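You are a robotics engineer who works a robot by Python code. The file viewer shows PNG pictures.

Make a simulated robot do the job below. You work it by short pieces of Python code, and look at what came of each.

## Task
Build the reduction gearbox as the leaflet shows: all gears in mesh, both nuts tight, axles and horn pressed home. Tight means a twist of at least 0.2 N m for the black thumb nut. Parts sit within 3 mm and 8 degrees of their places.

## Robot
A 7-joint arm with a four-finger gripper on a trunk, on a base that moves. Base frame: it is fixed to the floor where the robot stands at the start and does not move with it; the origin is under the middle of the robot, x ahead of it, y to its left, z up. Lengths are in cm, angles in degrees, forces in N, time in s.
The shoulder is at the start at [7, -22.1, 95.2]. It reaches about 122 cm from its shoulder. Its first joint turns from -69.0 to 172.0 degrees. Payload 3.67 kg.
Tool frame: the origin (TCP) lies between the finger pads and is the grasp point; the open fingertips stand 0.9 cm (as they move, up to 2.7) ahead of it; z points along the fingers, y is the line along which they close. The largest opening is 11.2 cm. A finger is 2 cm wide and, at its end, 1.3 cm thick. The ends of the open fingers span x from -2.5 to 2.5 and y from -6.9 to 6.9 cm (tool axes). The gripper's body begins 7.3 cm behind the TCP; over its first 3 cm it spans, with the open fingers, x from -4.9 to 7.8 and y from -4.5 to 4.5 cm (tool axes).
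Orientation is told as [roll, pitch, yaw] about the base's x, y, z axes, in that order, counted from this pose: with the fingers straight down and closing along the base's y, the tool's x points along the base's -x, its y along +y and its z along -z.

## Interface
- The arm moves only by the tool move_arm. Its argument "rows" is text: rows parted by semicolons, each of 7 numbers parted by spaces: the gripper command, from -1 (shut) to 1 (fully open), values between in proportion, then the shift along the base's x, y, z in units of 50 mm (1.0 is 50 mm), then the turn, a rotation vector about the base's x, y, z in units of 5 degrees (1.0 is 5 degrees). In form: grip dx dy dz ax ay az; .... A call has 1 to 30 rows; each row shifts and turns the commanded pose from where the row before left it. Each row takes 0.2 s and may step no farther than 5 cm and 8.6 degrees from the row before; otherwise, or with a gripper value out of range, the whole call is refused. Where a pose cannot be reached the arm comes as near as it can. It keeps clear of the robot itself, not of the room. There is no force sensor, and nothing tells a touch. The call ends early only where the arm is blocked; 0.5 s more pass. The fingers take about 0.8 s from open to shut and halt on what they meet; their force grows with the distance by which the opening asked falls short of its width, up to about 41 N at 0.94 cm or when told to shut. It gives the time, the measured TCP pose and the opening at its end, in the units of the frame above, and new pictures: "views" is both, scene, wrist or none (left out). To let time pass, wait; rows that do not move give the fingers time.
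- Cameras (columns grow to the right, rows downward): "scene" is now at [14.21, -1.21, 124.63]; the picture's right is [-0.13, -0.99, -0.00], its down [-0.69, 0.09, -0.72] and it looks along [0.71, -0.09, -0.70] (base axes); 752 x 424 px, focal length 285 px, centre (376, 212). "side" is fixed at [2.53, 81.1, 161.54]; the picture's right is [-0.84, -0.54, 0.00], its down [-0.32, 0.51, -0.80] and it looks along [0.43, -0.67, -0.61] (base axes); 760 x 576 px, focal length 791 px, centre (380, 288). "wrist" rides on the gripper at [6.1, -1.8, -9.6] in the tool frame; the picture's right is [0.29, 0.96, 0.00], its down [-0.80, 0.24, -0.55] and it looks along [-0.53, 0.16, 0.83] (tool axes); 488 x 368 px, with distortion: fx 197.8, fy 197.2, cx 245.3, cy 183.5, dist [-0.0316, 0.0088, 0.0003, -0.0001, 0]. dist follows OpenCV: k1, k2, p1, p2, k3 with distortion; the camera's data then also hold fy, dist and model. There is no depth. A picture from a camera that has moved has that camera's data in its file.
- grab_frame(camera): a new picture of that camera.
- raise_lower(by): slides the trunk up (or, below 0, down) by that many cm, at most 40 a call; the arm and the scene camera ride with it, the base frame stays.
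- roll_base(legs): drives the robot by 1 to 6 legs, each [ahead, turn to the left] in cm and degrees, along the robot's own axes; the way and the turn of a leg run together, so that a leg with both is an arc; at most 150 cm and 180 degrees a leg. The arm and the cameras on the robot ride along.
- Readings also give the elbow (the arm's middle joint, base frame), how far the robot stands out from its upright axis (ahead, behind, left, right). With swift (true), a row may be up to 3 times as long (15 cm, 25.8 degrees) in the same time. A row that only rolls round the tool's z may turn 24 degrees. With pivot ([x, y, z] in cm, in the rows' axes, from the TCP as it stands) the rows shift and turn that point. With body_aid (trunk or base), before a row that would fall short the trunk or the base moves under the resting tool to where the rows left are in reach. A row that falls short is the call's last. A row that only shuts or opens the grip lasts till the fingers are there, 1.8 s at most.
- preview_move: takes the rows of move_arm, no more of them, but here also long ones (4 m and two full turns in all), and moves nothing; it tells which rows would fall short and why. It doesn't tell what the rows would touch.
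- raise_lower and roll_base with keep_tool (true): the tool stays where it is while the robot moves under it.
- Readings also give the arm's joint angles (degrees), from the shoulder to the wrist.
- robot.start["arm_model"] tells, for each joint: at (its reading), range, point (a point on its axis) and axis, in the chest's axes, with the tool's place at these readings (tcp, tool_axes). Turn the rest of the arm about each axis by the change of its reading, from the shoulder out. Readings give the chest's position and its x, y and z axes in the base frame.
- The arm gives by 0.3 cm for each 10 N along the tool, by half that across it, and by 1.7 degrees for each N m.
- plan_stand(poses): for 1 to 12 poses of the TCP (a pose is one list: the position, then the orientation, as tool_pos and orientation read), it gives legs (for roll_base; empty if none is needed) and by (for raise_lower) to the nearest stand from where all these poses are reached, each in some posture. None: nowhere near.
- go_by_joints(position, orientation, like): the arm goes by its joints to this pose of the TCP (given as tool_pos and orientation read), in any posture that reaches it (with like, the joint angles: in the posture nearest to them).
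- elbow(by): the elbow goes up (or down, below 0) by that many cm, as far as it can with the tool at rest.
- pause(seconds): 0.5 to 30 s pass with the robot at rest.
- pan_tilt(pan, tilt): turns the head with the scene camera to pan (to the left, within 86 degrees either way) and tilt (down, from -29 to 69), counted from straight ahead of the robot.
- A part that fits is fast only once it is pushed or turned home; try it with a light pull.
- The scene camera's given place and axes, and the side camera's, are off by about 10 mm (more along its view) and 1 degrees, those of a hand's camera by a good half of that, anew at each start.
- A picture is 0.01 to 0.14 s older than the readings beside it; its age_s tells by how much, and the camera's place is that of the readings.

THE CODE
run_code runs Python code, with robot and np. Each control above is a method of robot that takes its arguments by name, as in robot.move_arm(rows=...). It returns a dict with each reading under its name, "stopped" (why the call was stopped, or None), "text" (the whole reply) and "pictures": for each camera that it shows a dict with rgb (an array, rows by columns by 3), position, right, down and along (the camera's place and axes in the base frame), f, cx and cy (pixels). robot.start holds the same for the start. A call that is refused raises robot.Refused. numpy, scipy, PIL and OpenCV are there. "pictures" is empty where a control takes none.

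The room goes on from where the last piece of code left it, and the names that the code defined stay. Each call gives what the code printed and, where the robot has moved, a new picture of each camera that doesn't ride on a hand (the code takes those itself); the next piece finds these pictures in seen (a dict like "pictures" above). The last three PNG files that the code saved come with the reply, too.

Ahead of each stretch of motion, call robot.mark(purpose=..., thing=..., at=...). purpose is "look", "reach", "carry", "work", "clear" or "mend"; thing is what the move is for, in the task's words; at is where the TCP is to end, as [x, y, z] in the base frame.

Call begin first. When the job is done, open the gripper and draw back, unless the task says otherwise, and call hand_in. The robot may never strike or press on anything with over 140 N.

Request:
begin()

```text
The code runs in /workdir/runs/start0.
time: 0.0
tool_pos: [48.14, 24.07, 105.65]
orientation: [0.0, 0.0, 0.0]
opening: 11.2
joint angles: [124.1, 6.0, 94.2, 100.1, 124.7, 91.1, -84.2]
elbow: [49.94, -23.97, 124.77]
trunk travel left (down, up): [-40.0, 44.0]
robot x, y, heading: [0.16, 0.1, 0.2]
stands out: [58.6, 28.0, 31.9, 30.9]
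chest position: [-0.05, -0.01, 95.2]
chest axes: [[1.0, 0.0, -0.0002], [0.0, 1.0, 0.0001], [0.0002, -0.0001, 1.0]]
head pan, tilt: [-7.4, 44.3]
at 0 s; pictures: scene, side
```

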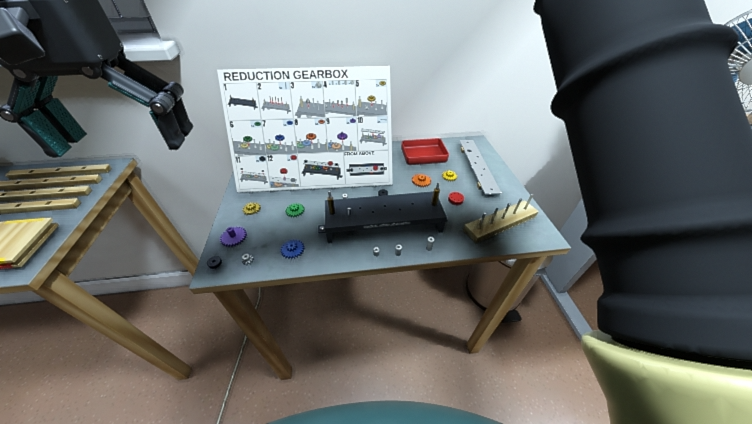

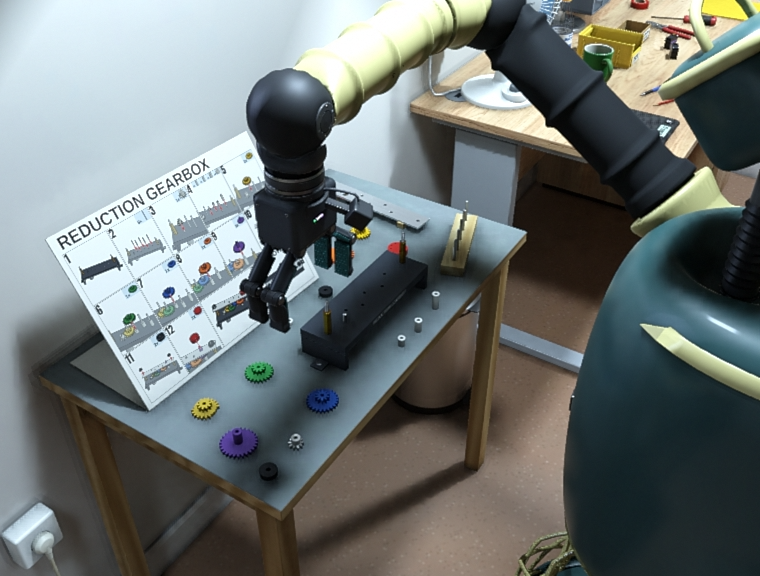

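```python
import cv2, os
from PIL import Image
print(robot.start.keys())
print(robot.start['text'])
print(robot.start['arm_model'])
for k,v in robot.start['pictures'].items():
    print(k,{a:b for a,b in v.items() if a!='rgb'}, v['rgb'].shape)
def save(img,name,s=1,box=None):
    im=Image.fromarray(np.asarray(img).astype(np.uint8))
    if box: im=im.crop(box)
    if s!=1: im=im.resize((int(im.width*s),int(im.height*s)),Image.BICUBIC)
    im.save(name)
P=robot.start['pictures']
save(P['scene']['rgb'],'a.png',5,(210,55,410,200))
save(P['side']['rgb'],'b.png',4,(30,120,330,420))
save(P['scene']['rgb'],'c.png',4,(180,130,580,300))
print(os.getcwd())
```

```text
dict_keys(['stopped', 'text', 'time', 'tool_pos', 'orientation', 'opening', 'joint angles', 'elbow', 'trunk travel left (down, up)', 'robot x, y, heading', 'stands out', 'chest position', 'chest axes', 'head pan, tilt', 'pictures', 'arm_model'])
time: 0.0
tool_pos: [48.14, 24.07, 105.65]
orientation: [0.0, 0.0, 0.0]
opening: 11.2
joint angles: [124.1, 6.0, 94.2, 100.1, 124.7, 91.1, -84.2]
elbow: [49.94, -23.97, 124.77]
trunk travel left (down, up): [-40.0, 44.0]
robot x, y, heading: [0.16, 0.1, 0.2]
stands out: [58.6, 28.0, 31.9, 30.9]
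chest position: [-0.05, -0.01, 95.2]
chest axes: [[1.0, 0.0, -0.0002], [0.0, 1.0, 0.0001], [0.0002, -0.0001, 1.0]]
head pan, tilt: [-7.4, 44.3]
{'at': [124.13, 5.98, 94.25, 100.09, 124.74, 91.14, -84.18], 'range': [[-66.0, 170.0], [-23.0, 147.0], [-147.0, 147.0], [2.0, 144.0], [-164.0, 164.0], [-115.0, 115.0], [-172.0, 172.0]], 'point': [[6.98, -13.61, 0.01], [6.98, -22.14, 0.01], [19.82, -23.76, 8.72], [49.95, -23.93, 29.47], [51.4, -8.39, 31.87], [48.12, 24.08, 32.51], [48.13, 24.08, 27.01]], 'axis': [[0.0, -1.0, 0.0001], [0.5612, -0.0001, -0.8277], [0.8232, -0.1042, 0.5582], [-0.5661, -0.0736, 0.8211], [-0.1005, 0.9947, 0.0199], [-0.9949, -0.1005, -0.0009], [0.0009, 0.0, -1.0]], 'slides': [False, False, False, False, False, False, False], 'tcp': [48.14, 24.08, 10.36], 'tool_axes': [[-1.0, 0.001, -0.0009], [0.001, 1.0, 0.0], [0.0009, 0.0, -1.0]]}
scene {'position': array([ 14.21,  -1.21, 124.63]), 'right': array([-1.288e-01, -9.917e-01, -1.000e-04]), 'down': array([-0.6929,  0.0901, -0.7154]), 'along': array([ 0.7095, -0.0921, -0.6987]), 'f': 284.7, 'cx': 376.0, 'cy': 212.0, 'age_s': 0.104} (424, 752, 3)
wrist {'position': array([ 42.08,  22.26, 115.05]), 'right': array([-2.867e-01,  9.581e-01, -4.000e-04]), 'down': array([0.7969, 0.2387, 0.5549]), 'along': array([ 0.5317,  0.1587, -0.8319]), 'f': 197.8, 'cx': 245.3, 'cy': 183.5, 'fy': 197.2, 'dist': array([-0.0316,  0.0088,  0.0003, -0.0001,  0.    ]), 'model': 'radial', 'age_s': 0.113} (368, 488, 3)
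side {'position': array([  2.53,  81.1 , 161.54]), 'right': array([-0.8444, -0.5357,  0.    ]), 'down': array([-0.3248,  0.5121, -0.7952]), 'along': array([ 0.4259, -0.6715, -0.6064]), 'f': 791.3, 'cx': 380.0, 'cy': 288.0, 'age_s': 0.101} (576, 760, 3)
/workdir/runs/start0
at 0 s; pictures: a.png, b.png, c.png
```

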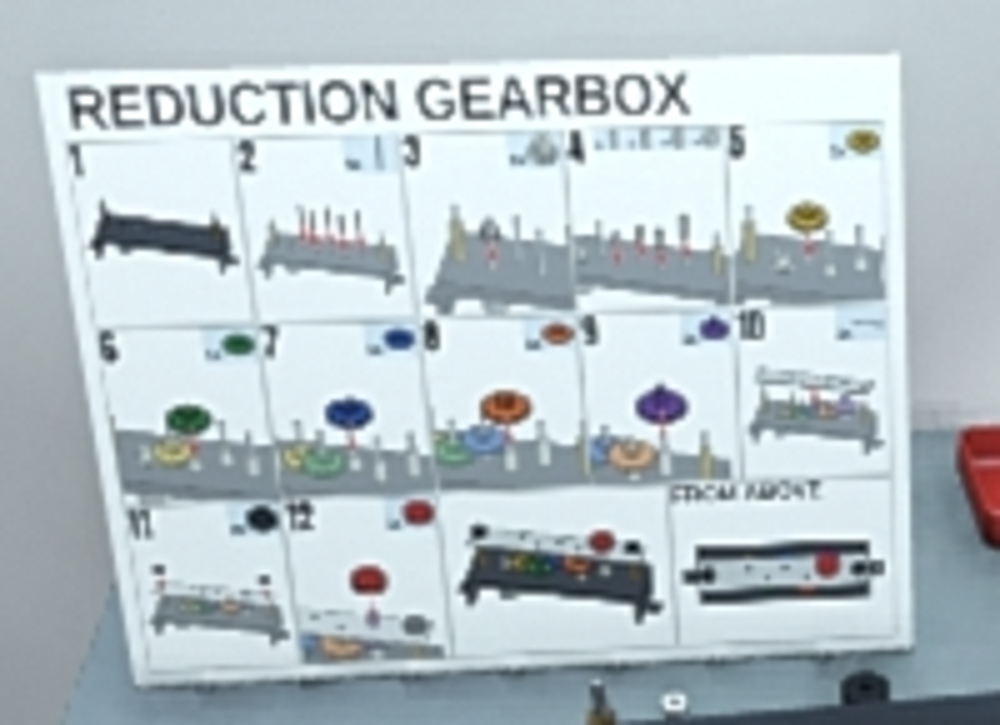

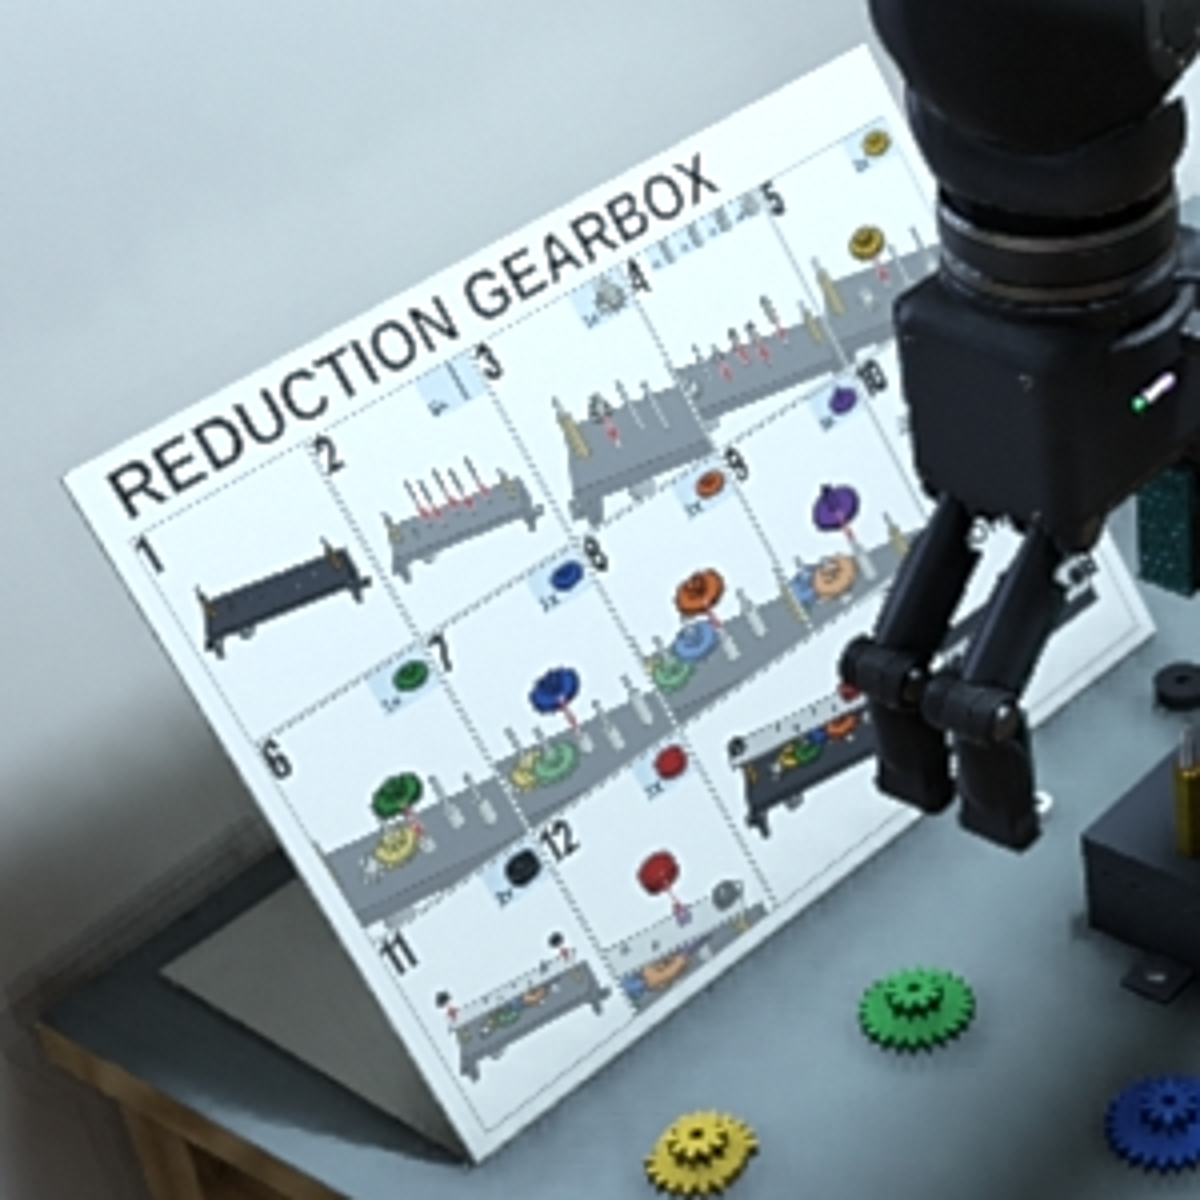

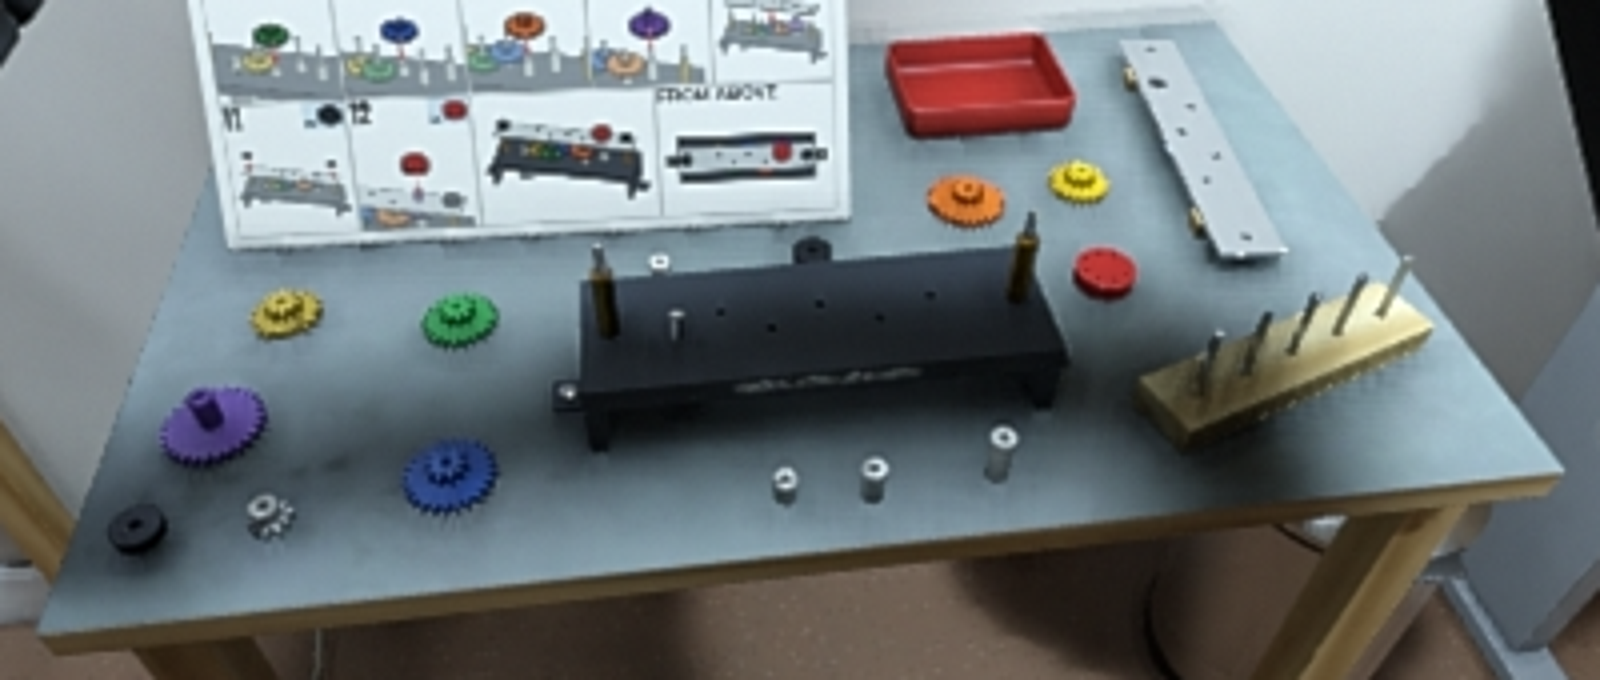

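```python
def avg(cam,n=8):
    ims=[]
    for i in range(n):
        r=robot.grab_frame(camera=cam)
        p=r['pictures'][cam]
        ims.append(p['rgb'].astype(np.float32))
    p=dict(p); p['rgb']=np.mean(ims,0)
    return p
W0=avg('wrist',4); S0=avg('scene',4); D0=avg('side',4)
save(W0['rgb'],'a.png',3)
save(D0['rgb'],'b.png',4,(170,170,530,500))
r=robot.grab_frame(camera='wrist'); print(r['text'])
```

```text
taken
at 0 s; pictures: a.png, b.png
```

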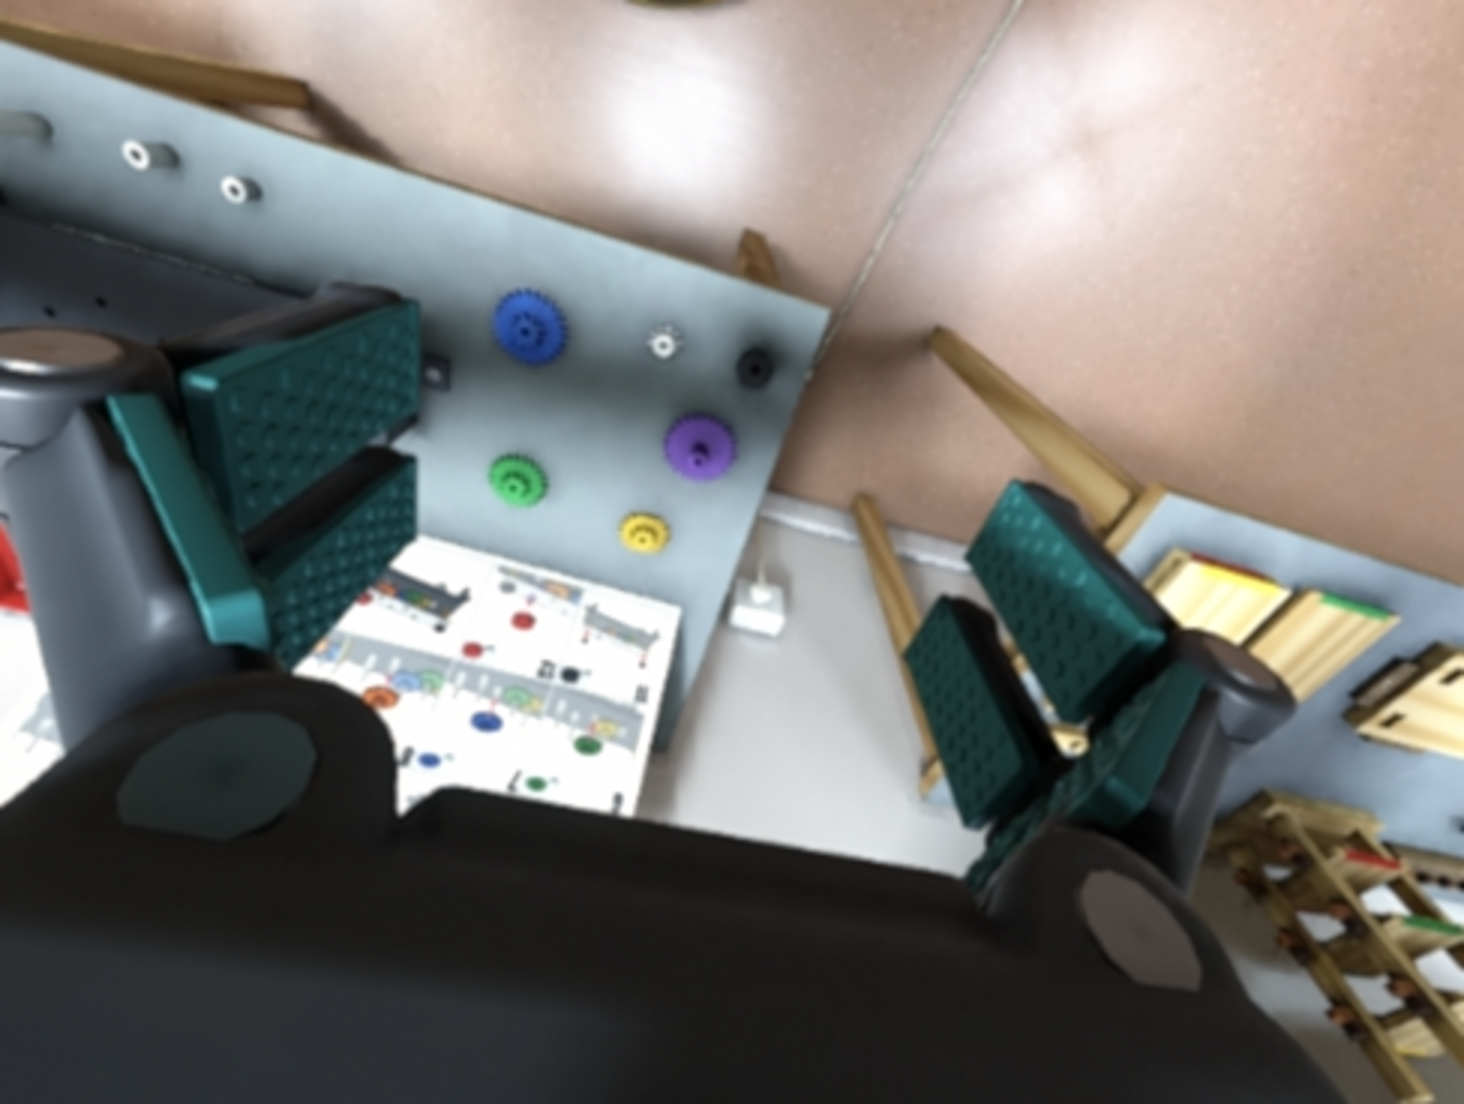

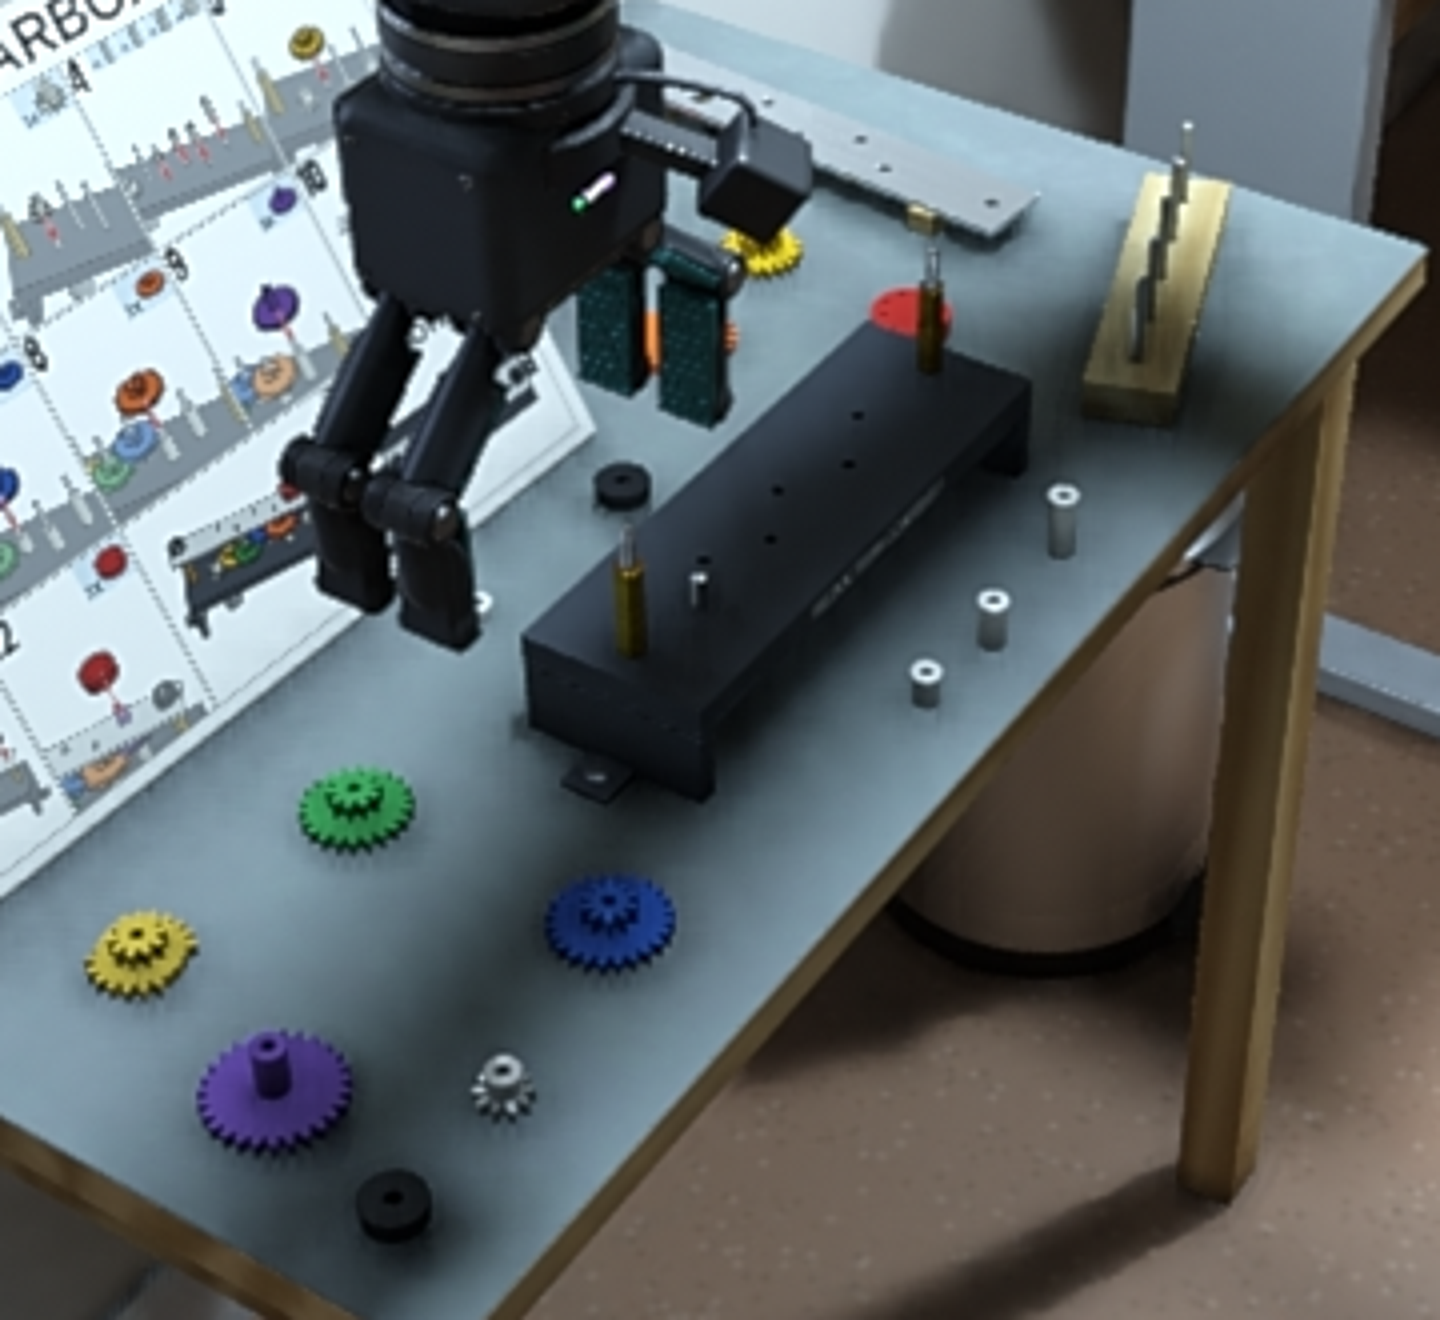

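```python
W0=avg('wrist',12); S0=avg('scene',12); D0=avg('side',12)
def crop(img,box,s,interp=cv2.INTER_CUBIC):
    x0,y0,x1,y1=box
    a=np.clip(img[y0:y1,x0:x1],0,255).astype(np.float32)
    return np.clip(cv2.resize(a,None,fx=s,fy=s,interpolation=interp),0,255).astype(np.uint8)
def tile(ims,cols):
    h=max(i.shape[0] for i in ims); w=max(i.shape[1] for i in ims)
    rows=(len(ims)+cols-1)//cols
    o=np.zeros((h*rows,w*cols,3),np.uint8)
    for k,i in enumerate(ims):
        o[(k//cols)*h:(k//cols)*h+i.shape[0],(k%cols)*w:(k%cols)*w+i.shape[1]]=i
    return o
t=tile([crop(D0['rgb'],(185,388,225,428),12),crop(W0['rgb'],(195,158,235,198),12),crop(S0['rgb'],(236,193,266,223),16),crop(S0['rgb'],(435,160,465,190),16),crop(D0['rgb'],(340,212,380,252),12),crop(D0['rgb'],(276,421,316,461),12)],3)
save(t,'a.png')
# rectify leaflet
def rect(img,pts,W=1500,H=1060):
    M=cv2.getPerspectiveTransform(np.float32(pts),np.float32([[0,0],[W,0],[W,H],[0,H]]))
    return np.clip(cv2.warpPerspective(img,M,(W,H),flags=cv2.INTER_LANCZOS4),0,255).astype(np.uint8)
save(rect(D0['rgb'],[(45.5,239),(246,131),(318.5,278),(149.5,410)]),'b.png')
save(rect(S0['rgb'],[(217,69),(389.5,65),(392.3,184),(236.5,192)]),'c.png')
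```

```text
at 0 s; pictures: a.png, b.png, c.png
```

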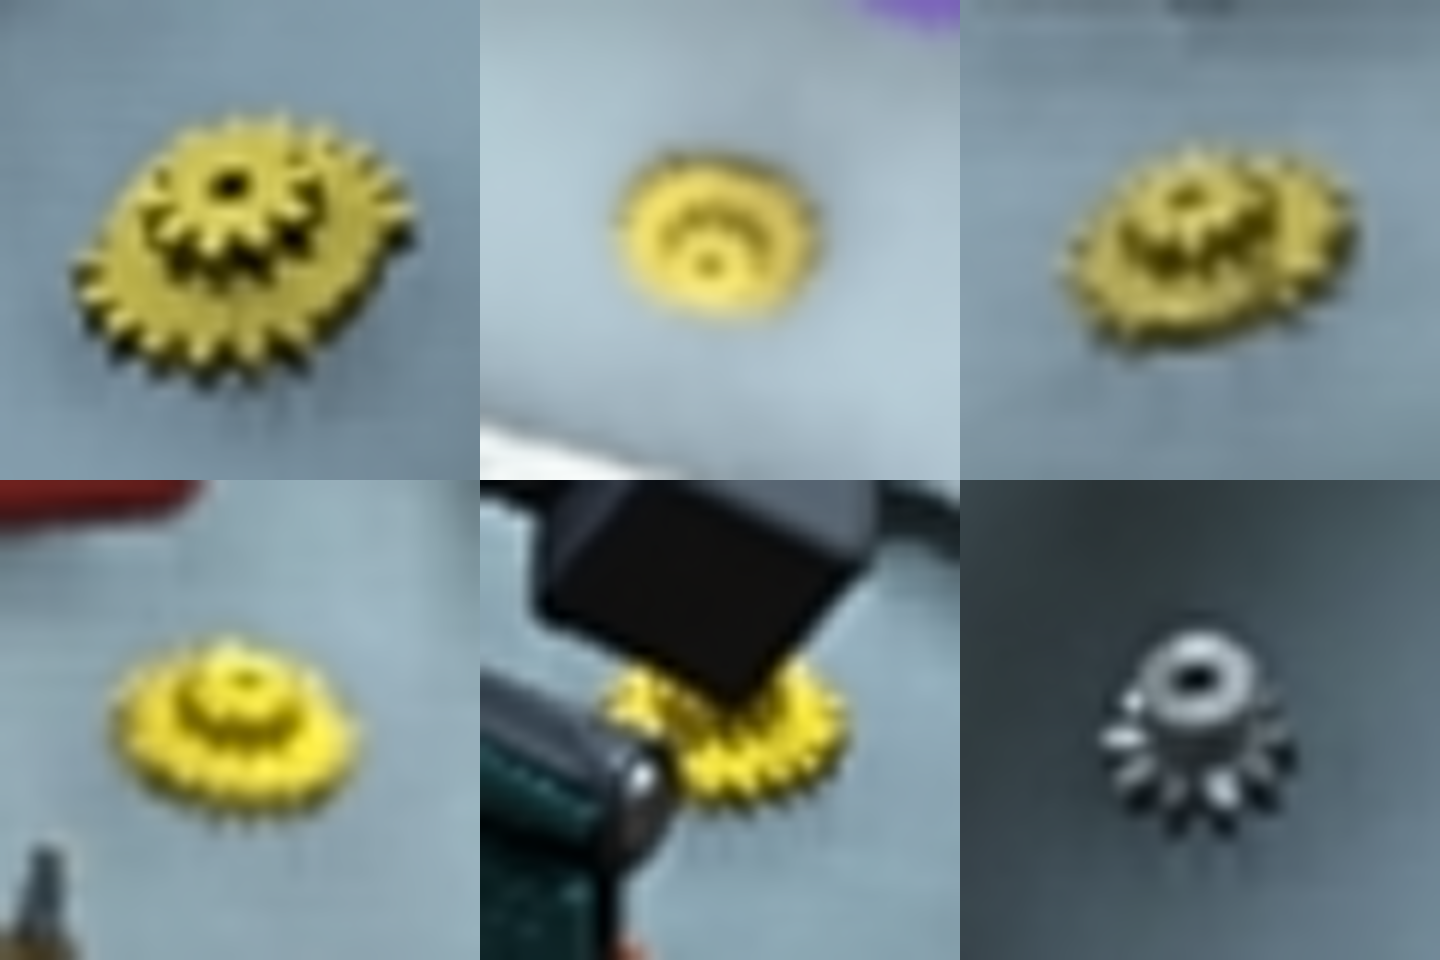

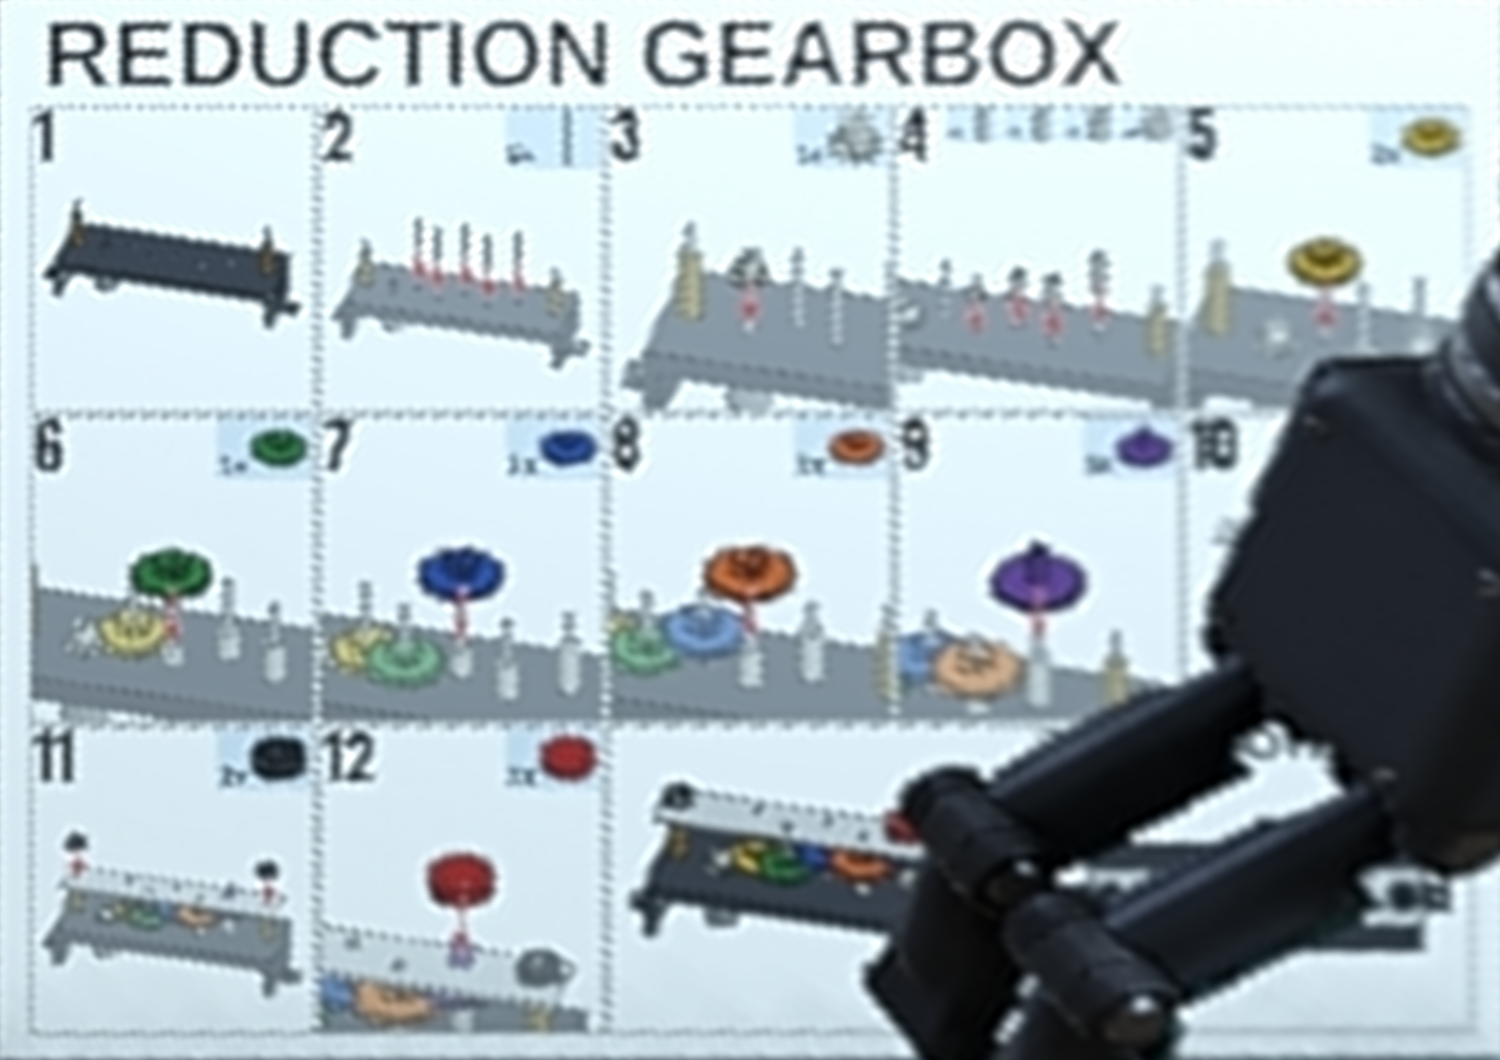

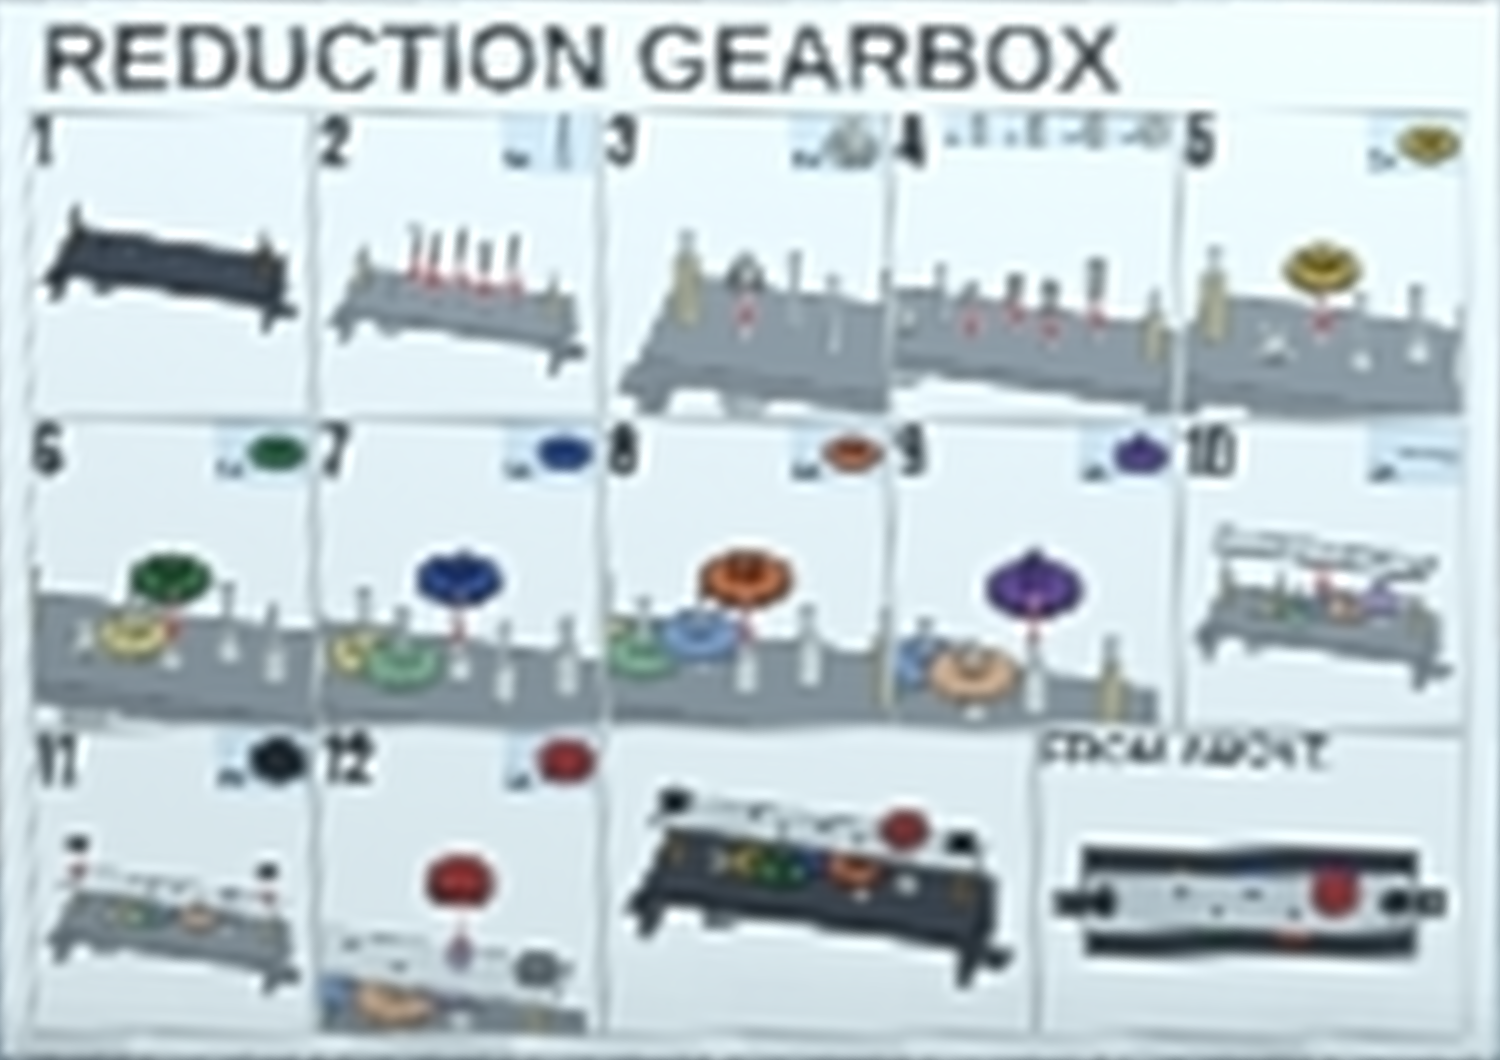

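```python
from scipy.spatial.transform import Rotation as Rot
from scipy.optimize import least_squares
def camR(p): return np.array([p['right'],p['down'],p['along']],float)
def proj(p,X):
    X=np.atleast_2d(np.asarray(X,float))
    c=(X-p['position'])@camR(p).T
    x=c[:,0]/c[:,2]; y=c[:,1]/c[:,2]
    if 'dist' in p:
        k1,k2,p1,p2,k3=p['dist']; r2=x*x+y*y
        g=1+k1*r2+k2*r2*r2+k3*r2**3
        x,y=x*g+2*p1*x*y+p2*(r2+2*x*x), y*g+p1*(r2+2*y*y)+2*p2*x*y
    return np.stack([p['f']*x+p['cx'],p.get('fy',p['f'])*y+p['cy']],1)
def ray(p,uv):
    u,v=uv
    x=(u-p['cx'])/p['f']; y=(v-p['cy'])/p.get('fy',p['f'])
    if 'dist' in p:
        q=cv2.undistortPoints(np.array([[[x,y]]],float),np.eye(3),np.array(p['dist']))
        x,y=q[0,0]
    d=np.array([x,y,1.0])@camR(p)
    return d/np.linalg.norm(d)
def tri(obs):
    A=np.zeros((3,3)); b=np.zeros(3)
    for p,uv in obs:
        d=ray(p,uv); M=np.eye(3)-np.outer(d,d); A+=M; b+=M@p['position']
    X=np.linalg.solve(A,b)
    return X,[np.round(proj(p,X)[0]-uv,1) for p,uv in obs]
def onz(p,uv,z):
    d=ray(p,uv); return p['position']+d*(z-p['position'][2])/d[2]
sc=lambda u,v:(u/4+180,v/4+130)
sd=lambda u,v:(u/4+170,v/4+170)
wr=lambda u,v:(u/3-.5,v/3-.5)
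pts={
'blue':(sc(447,463),sd(610,902),wr(526,331)),
'green':(sc(458,306),sd(354,789),wr(514,487)),
'ybad':(sc(284,300),sd(137,935),wr(643,538)),
'purple':(sc(201,396),sd(268,1046),wr(700,456)),
'nutA':(sc(135,525),sd(393,1198),wr(756,369)),
'pinion':(sc(262,506),sd(503,1071),wr(663,346)),
'sp2':(sc(785,478),sd(926,672),wr(234,190)),
'sp3':(sc(875,468),sd(993,600),wr(135,154)),
'sp4':(sc(1004,438),sd(1063,496),None),
'nutB':(sc(812,248),sd(623,480),None),
'h1':(sc(720,312),sd(703,560),None),
'h2':(sc(772,328),sd(770,540),None),
'h3':(sc(819,304),sd(778,490),None),
'h4':(sc(880,317),sd(849,464),wr(100,302)),
'h5':(sc(930,295),sd(858,415),None),
'motor':(sc(677,314),sd(699,576),None),
'postL':(sc(597,247),sd(627,530),None),
'postR':(sc(1031,214),sd(933,250),None),
'screw':(sc(568,392),sd(597,777),wr(434,374)),
'ax5':(sc(1408,258),sd(1187,126),None),
'ax1':(sc(1219,334),sd(1148,280),None),
'tblR':(sc(1562,469),sd(1428,248),None),
'tblL':(sc(38,636),(281,514),wr(831,311)),
'pl1':(sc(1246,237),sd(991,203),None),
'pl2':(sc(1207,180),sd(885,168),None),
'pl3':(sc(1216,156),sd(860,139),None),
}
for k,(a,b,c) in pts.items():
    o=[(S0,a),(D0,b)]
    X,e=tri(o)
    s=f"{k} {np.round(X,2)} {e}"
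    if c: 
        X,e=tri([(S0,a),(W0,c)]); s+=f"  | scene+wrist {np.round(X,2)} {e}"
    print(s)
```

```text
blue [56.7  12.38 74.43] [array([-0.1,  0.5]), array([-0.4, -0.6])]  | scene+wrist [54.62 11.91 76.73] [array([-0.8,  1.1]), array([-1.3,  0.8])]
green [69.21 12.68 74.61] [array([-0.2,  1.3]), array([-0.9, -1.8])]  | scene+wrist [65.92 12.15 77.38] [array([-1.3,  2.1]), array([-2.2,  1.7])]
ybad [70.79 23.63 74.95] [array([-0.2,  1.4]), array([-1.1, -2.1])]  | scene+wrist [66.54 22.   78.67] [array([-1.2,  1.5]), array([-1.7,  1.2])]
purple [61.82 26.23 76.25] [array([-0.1,  0.9]), array([-0.7, -1.2])]  | scene+wrist [58.32 24.36 79.85] [array([-0.9,  0.8]), array([-1.1,  0.6])]
nutA [54.38 28.43 74.73] [array([-0. ,  0.2]), array([-0.1, -0.3])]  | scene+wrist [52.26 26.65 77.58] [array([ 0.7, -0.5]), array([ 0.7, -0.4])]
pinion [54.58 21.86 74.96] [array([-0. ,  0.3]), array([-0.2, -0.4])]  | scene+wrist [52.61 20.64 77.55] [array([ 0.2, -0.2]), array([ 0.2, -0.1])]
sp2 [53.78 -6.4  73.72] [array([-0. ,  0.4]), array([-0.2, -0.5])]  | scene+wrist [51.9  -5.89 75.53] [array([-1.2,  2.3]), array([-2.9,  1.7])]
sp3 [ 53.45 -11.45  74.25] [array([-0. ,  0.3]), array([-0.1, -0.3])]  | scene+wrist [ 51.5  -10.71  76.01] [array([-1.3,  2.6]), array([-3.5,  1.9])]
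sp4 [ 54.28 -19.06  74.66] [array([-0. ,  0.4]), array([-0.2, -0.5])]
nutB [ 72.66 -10.64  73.87] [array([-0.3,  1.6]), array([-0.8, -2.2])]
h1 [63.3  -3.7  77.74] [array([-0.2,  1.1]), array([-0.6, -1.4])]
h2 [61.86 -6.64 77.44] [array([-0.1,  1.1]), array([-0.6, -1.4])]
h3 [63.44 -9.68 77.52] [array([-0.2,  1.1]), array([-0.6, -1.4])]
h4 [ 61.99 -13.15  77.35] [array([-0.2,  1.2]), array([-0.7, -1.6])]  | scene+wrist [ 59.66 -12.33  79.02] [array([-1.4,  3.3]), array([-4.6,  2.7])]
h5 [ 63.65 -16.58  77.23] [array([-0.2,  1.1]), array([-0.6, -1.5])]
motor [61.72 -1.14 79.35] [array([-0.2,  1.2]), array([-0.7, -1.6])]
postL [62.27  2.86 84.28] [array([-0.2,  1.6]), array([-0.8, -2. ])]
postR [ 62.9  -21.69  83.58] [array([-0.3,  1.3]), array([-0.4, -1.7])]
screw [62.18  5.84 73.28] [array([-0.1,  1. ]), array([-0.7, -1.3])]  | scene+wrist [59.75  5.75 75.62] [array([-1.1,  1.9]), array([-2.1,  1.5])]
ax5 [ 62.76 -46.95  77.4 ] [array([-0.6,  1.7]), array([-0.5, -2.2])]
ax1 [ 57.2  -32.07  78.16] [array([-0.3,  1.4]), array([-0.6, -1.7])]
tblR [ 51.59 -54.25  69.43] [array([-0.1,  0.6]), array([-0.3, -0.6])]
tblL [49.19 32.42 73.04] [array([-0.1,  0.3]), array([-0.3, -0.4])]  | scene+wrist [47.78 30.48 75.58] [array([ 2. , -1.2]), array([ 1.9, -0.8])]
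pl1 [ 70.88 -41.13  73.05] [array([-0.5,  1.5]), array([-0.5, -2. ])]
pl2 [ 77.09 -40.7   73.39] [array([-0.5,  1.5]), array([-0.4, -2.2])]
pl3 [ 79.75 -42.45  73.45] [array([-0.6,  1.6]), array([-0.4, -2.3])]
at 0 s; pictures: none, as the robot has not moved
```

```python
R0=np.diag([-1.,1,-1])
def Rof(o): return Rot.from_euler('xyz',o,degrees=True).as_matrix()@R0
def Ryaw(y): return Rof([0,0,y])
def oof(R): return Rot.from_matrix(R@R0.T).as_euler('xyz',degrees=True)
def gof(w): return float(np.clip(-1+2*w/11.2,-1,1))
ST={'p':np.array(robot.start['tool_pos'],float),'R':Rof(robot.start['orientation']),'w':11.2,'last':robot.start}
def mkrows(wps,ease=True):
    """wps: list of dict(p,R|yaw,w,v,wv). returns rows, end state"""
    p,R,w=ST['p'].copy(),ST['R'].copy(),ST['w']
    rows=[]
    for i,wp in enumerate(wps):
        p1=np.array(wp.get('p',p),float)
        R1=wp['R'] if 'R' in wp else (Ryaw(wp['yaw']) if 'yaw' in wp else R)
        w1=wp.get('w',w)
        rv=Rot.from_matrix(R1@R.T).as_rotvec(degrees=True)
        if 'dyaw' in wp:
            rv=np.array([0,0,wp['dyaw']],float); R1=Rot.from_rotvec(rv,degrees=True).as_matrix()@R
        d=p1-p
        step=wp.get('v',18)*0.2; rstep=wp.get('wv',35)*0.2
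        n=max(int(np.ceil(np.linalg.norm(d)/step-1e-6)),int(np.ceil(np.linalg.norm(rv)/rstep-1e-6)),wp.get('n',1))
        wt=np.ones(n)
        if ease and n>=2:
            if i==0: wt=np.r_[0.5,wt]
            if i==len(wps)-1: wt=np.r_[wt,0.4]
        wt/=wt.sum(); cs=np.cumsum(wt)
        for a,c in zip(wt,cs):
            ww=w1 if wp.get('gnow') else w+(w1-w)*c
            rows.append([gof(ww),*(d*a/5),*(rv*a/5)])
        p,R,w=p1,R1,w1
    return rows,(p,R,w)
def rtxt(rows): return '; '.join(' '.join(f'{x:.5f}' for x in r) for r in rows)
def report(r):
    ST['last']=r
    pm=np.array(r['tool_pos']); Rm=Rof(r['orientation'])
    print(f"t={r['time']} pos={r['tool_pos']} ori={r['orientation']} open={r['opening']} | meas-cmd={np.round(pm-ST['p'],2)} drot={np.round(Rot.from_matrix(Rm@ST['R'].T).as_rotvec(degrees=True),2)} stopped={r['stopped']} q={r['joint angles']}")
def go(*wps,ease=True,verbose=False,**kw):
    rows,(p,R,w)=mkrows(wps,ease)
    r=None
    for i in range(0,len(rows),30):
        r=robot.move_arm(rows=rtxt(rows[i:i+30]),**kw)
        if r['stopped']: print('STOPPED',r['text']); break
    ST.update(p=p,R=R,w=w)
    report(r)
    if verbose: print(r['text'])
    return r
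def pv(*wps):
    rows,_=mkrows(wps)
    print(len(rows),robot.preview_move(rows=rtxt(rows[:30]))['text'])
V={}
V['0']={'wrist':W0,'scene':S0,'side':D0,'r':robot.start}
def snap(name,cams=('wrist','scene','side'),n=6):
    V[name]={c:avg(c,n) for c in cams}; V[name]['r']=ST['last']; V[name]['cmd']=(ST['p'].copy(),ST['R'].copy(),ST['w'])
    return V[name]
pv(dict(p=[58,-2,97],yaw=0),dict(p=[60,-22,93],yaw=10),dict(p=[58,-32,88],yaw=20))
print(onz(D0,(495,90),74),onz(D0,(412,103),74))
```

```text
21 every row is in reach
[  85.13475664 -107.43971537   74.        ] [ 99.89645631 -88.13251979  74.        ]
at 0 s; pictures: scene, side
```

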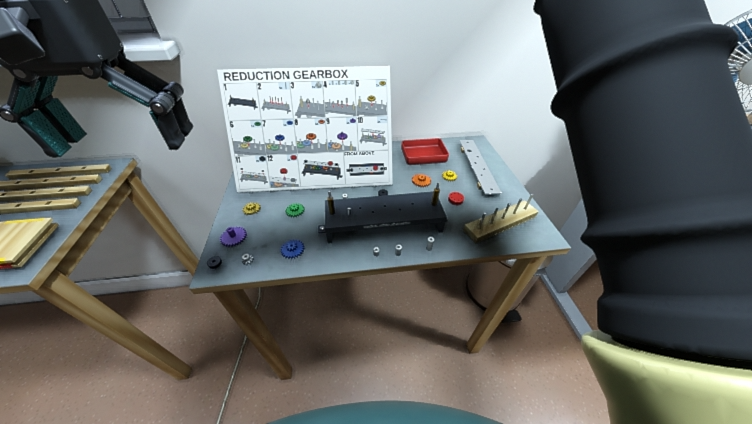

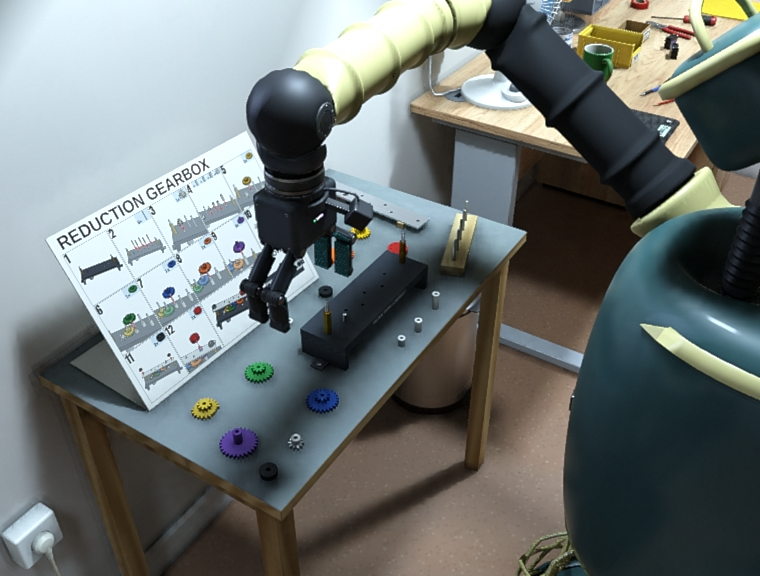

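```python
robot.mark(purpose='reach',thing='first axle',at=[58,-31,82])
go(dict(p=[57,-3,96],yaw=0),verbose=True)
v=snap('1',n=8)
save(v['wrist']['rgb'],'a.png',3)
print({a:b for a,b in v['wrist'].items() if a!='rgb'})
print({a:b for a,b in v['scene'].items() if a!='rgb'})
```

```text
t=2.8 pos=[57.0, -2.81, 95.93] ori=[0.1, 0.0, 0.0] open=11.2 | meas-cmd=[ 0.    0.19 -0.07] drot=[0.1 0.  0. ] stopped=None q=[116.8, 36.0, 87.4, 117.4, 115.3, 91.7, -98.6]
time: 2.8
tool_pos: [57.0, -2.81, 95.93]
orientation: [0.1, 0.0, 0.0]
opening: 11.2
joint angles: [116.8, 36.0, 87.4, 117.4, 115.3, 91.7, -98.6]
elbow: [46.45, -49.69, 115.13]
joints allow a turn about the tool's z of: [310.0, -80.0]
trunk travel left (down, up): [-40.0, 44.0]
robot x, y, heading: [0.16, 0.1, 0.2]
stands out: [62.0, 28.0, 30.0, 57.5]
chest position: [-0.05, -0.02, 95.2]
chest axes: [[1.0, 0.0, -0.0002], [0.0, 1.0, 0.0002], [0.0002, -0.0002, 1.0]]
head pan, tilt: [-7.4, 44.3]
{'position': array([ 51.01,  -4.73, 105.48]), 'right': array([-0.2883,  0.9576,  0.0029]), 'down': array([0.7978, 0.2385, 0.5537]), 'along': array([ 0.5295,  0.1619, -0.8327]), 'f': 197.8, 'cx': 245.3, 'cy': 183.5, 'fy': 197.2, 'dist': array([-0.0316,  0.0088,  0.0003, -0.0001,  0.    ]), 'model': 'radial', 'age_s': 0.093}
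{'position': array([ 14.21,  -1.22, 124.64]), 'right': array([-1.287e-01, -9.917e-01, -2.000e-04]), 'down': array([-0.6929,  0.0901, -0.7154]), 'along': array([ 0.7095, -0.092 , -0.6987]), 'f': 284.7, 'cx': 376.0, 'cy': 212.0, 'age_s': 0.117}
at 3 s; pictures: scene, side, a.png
```

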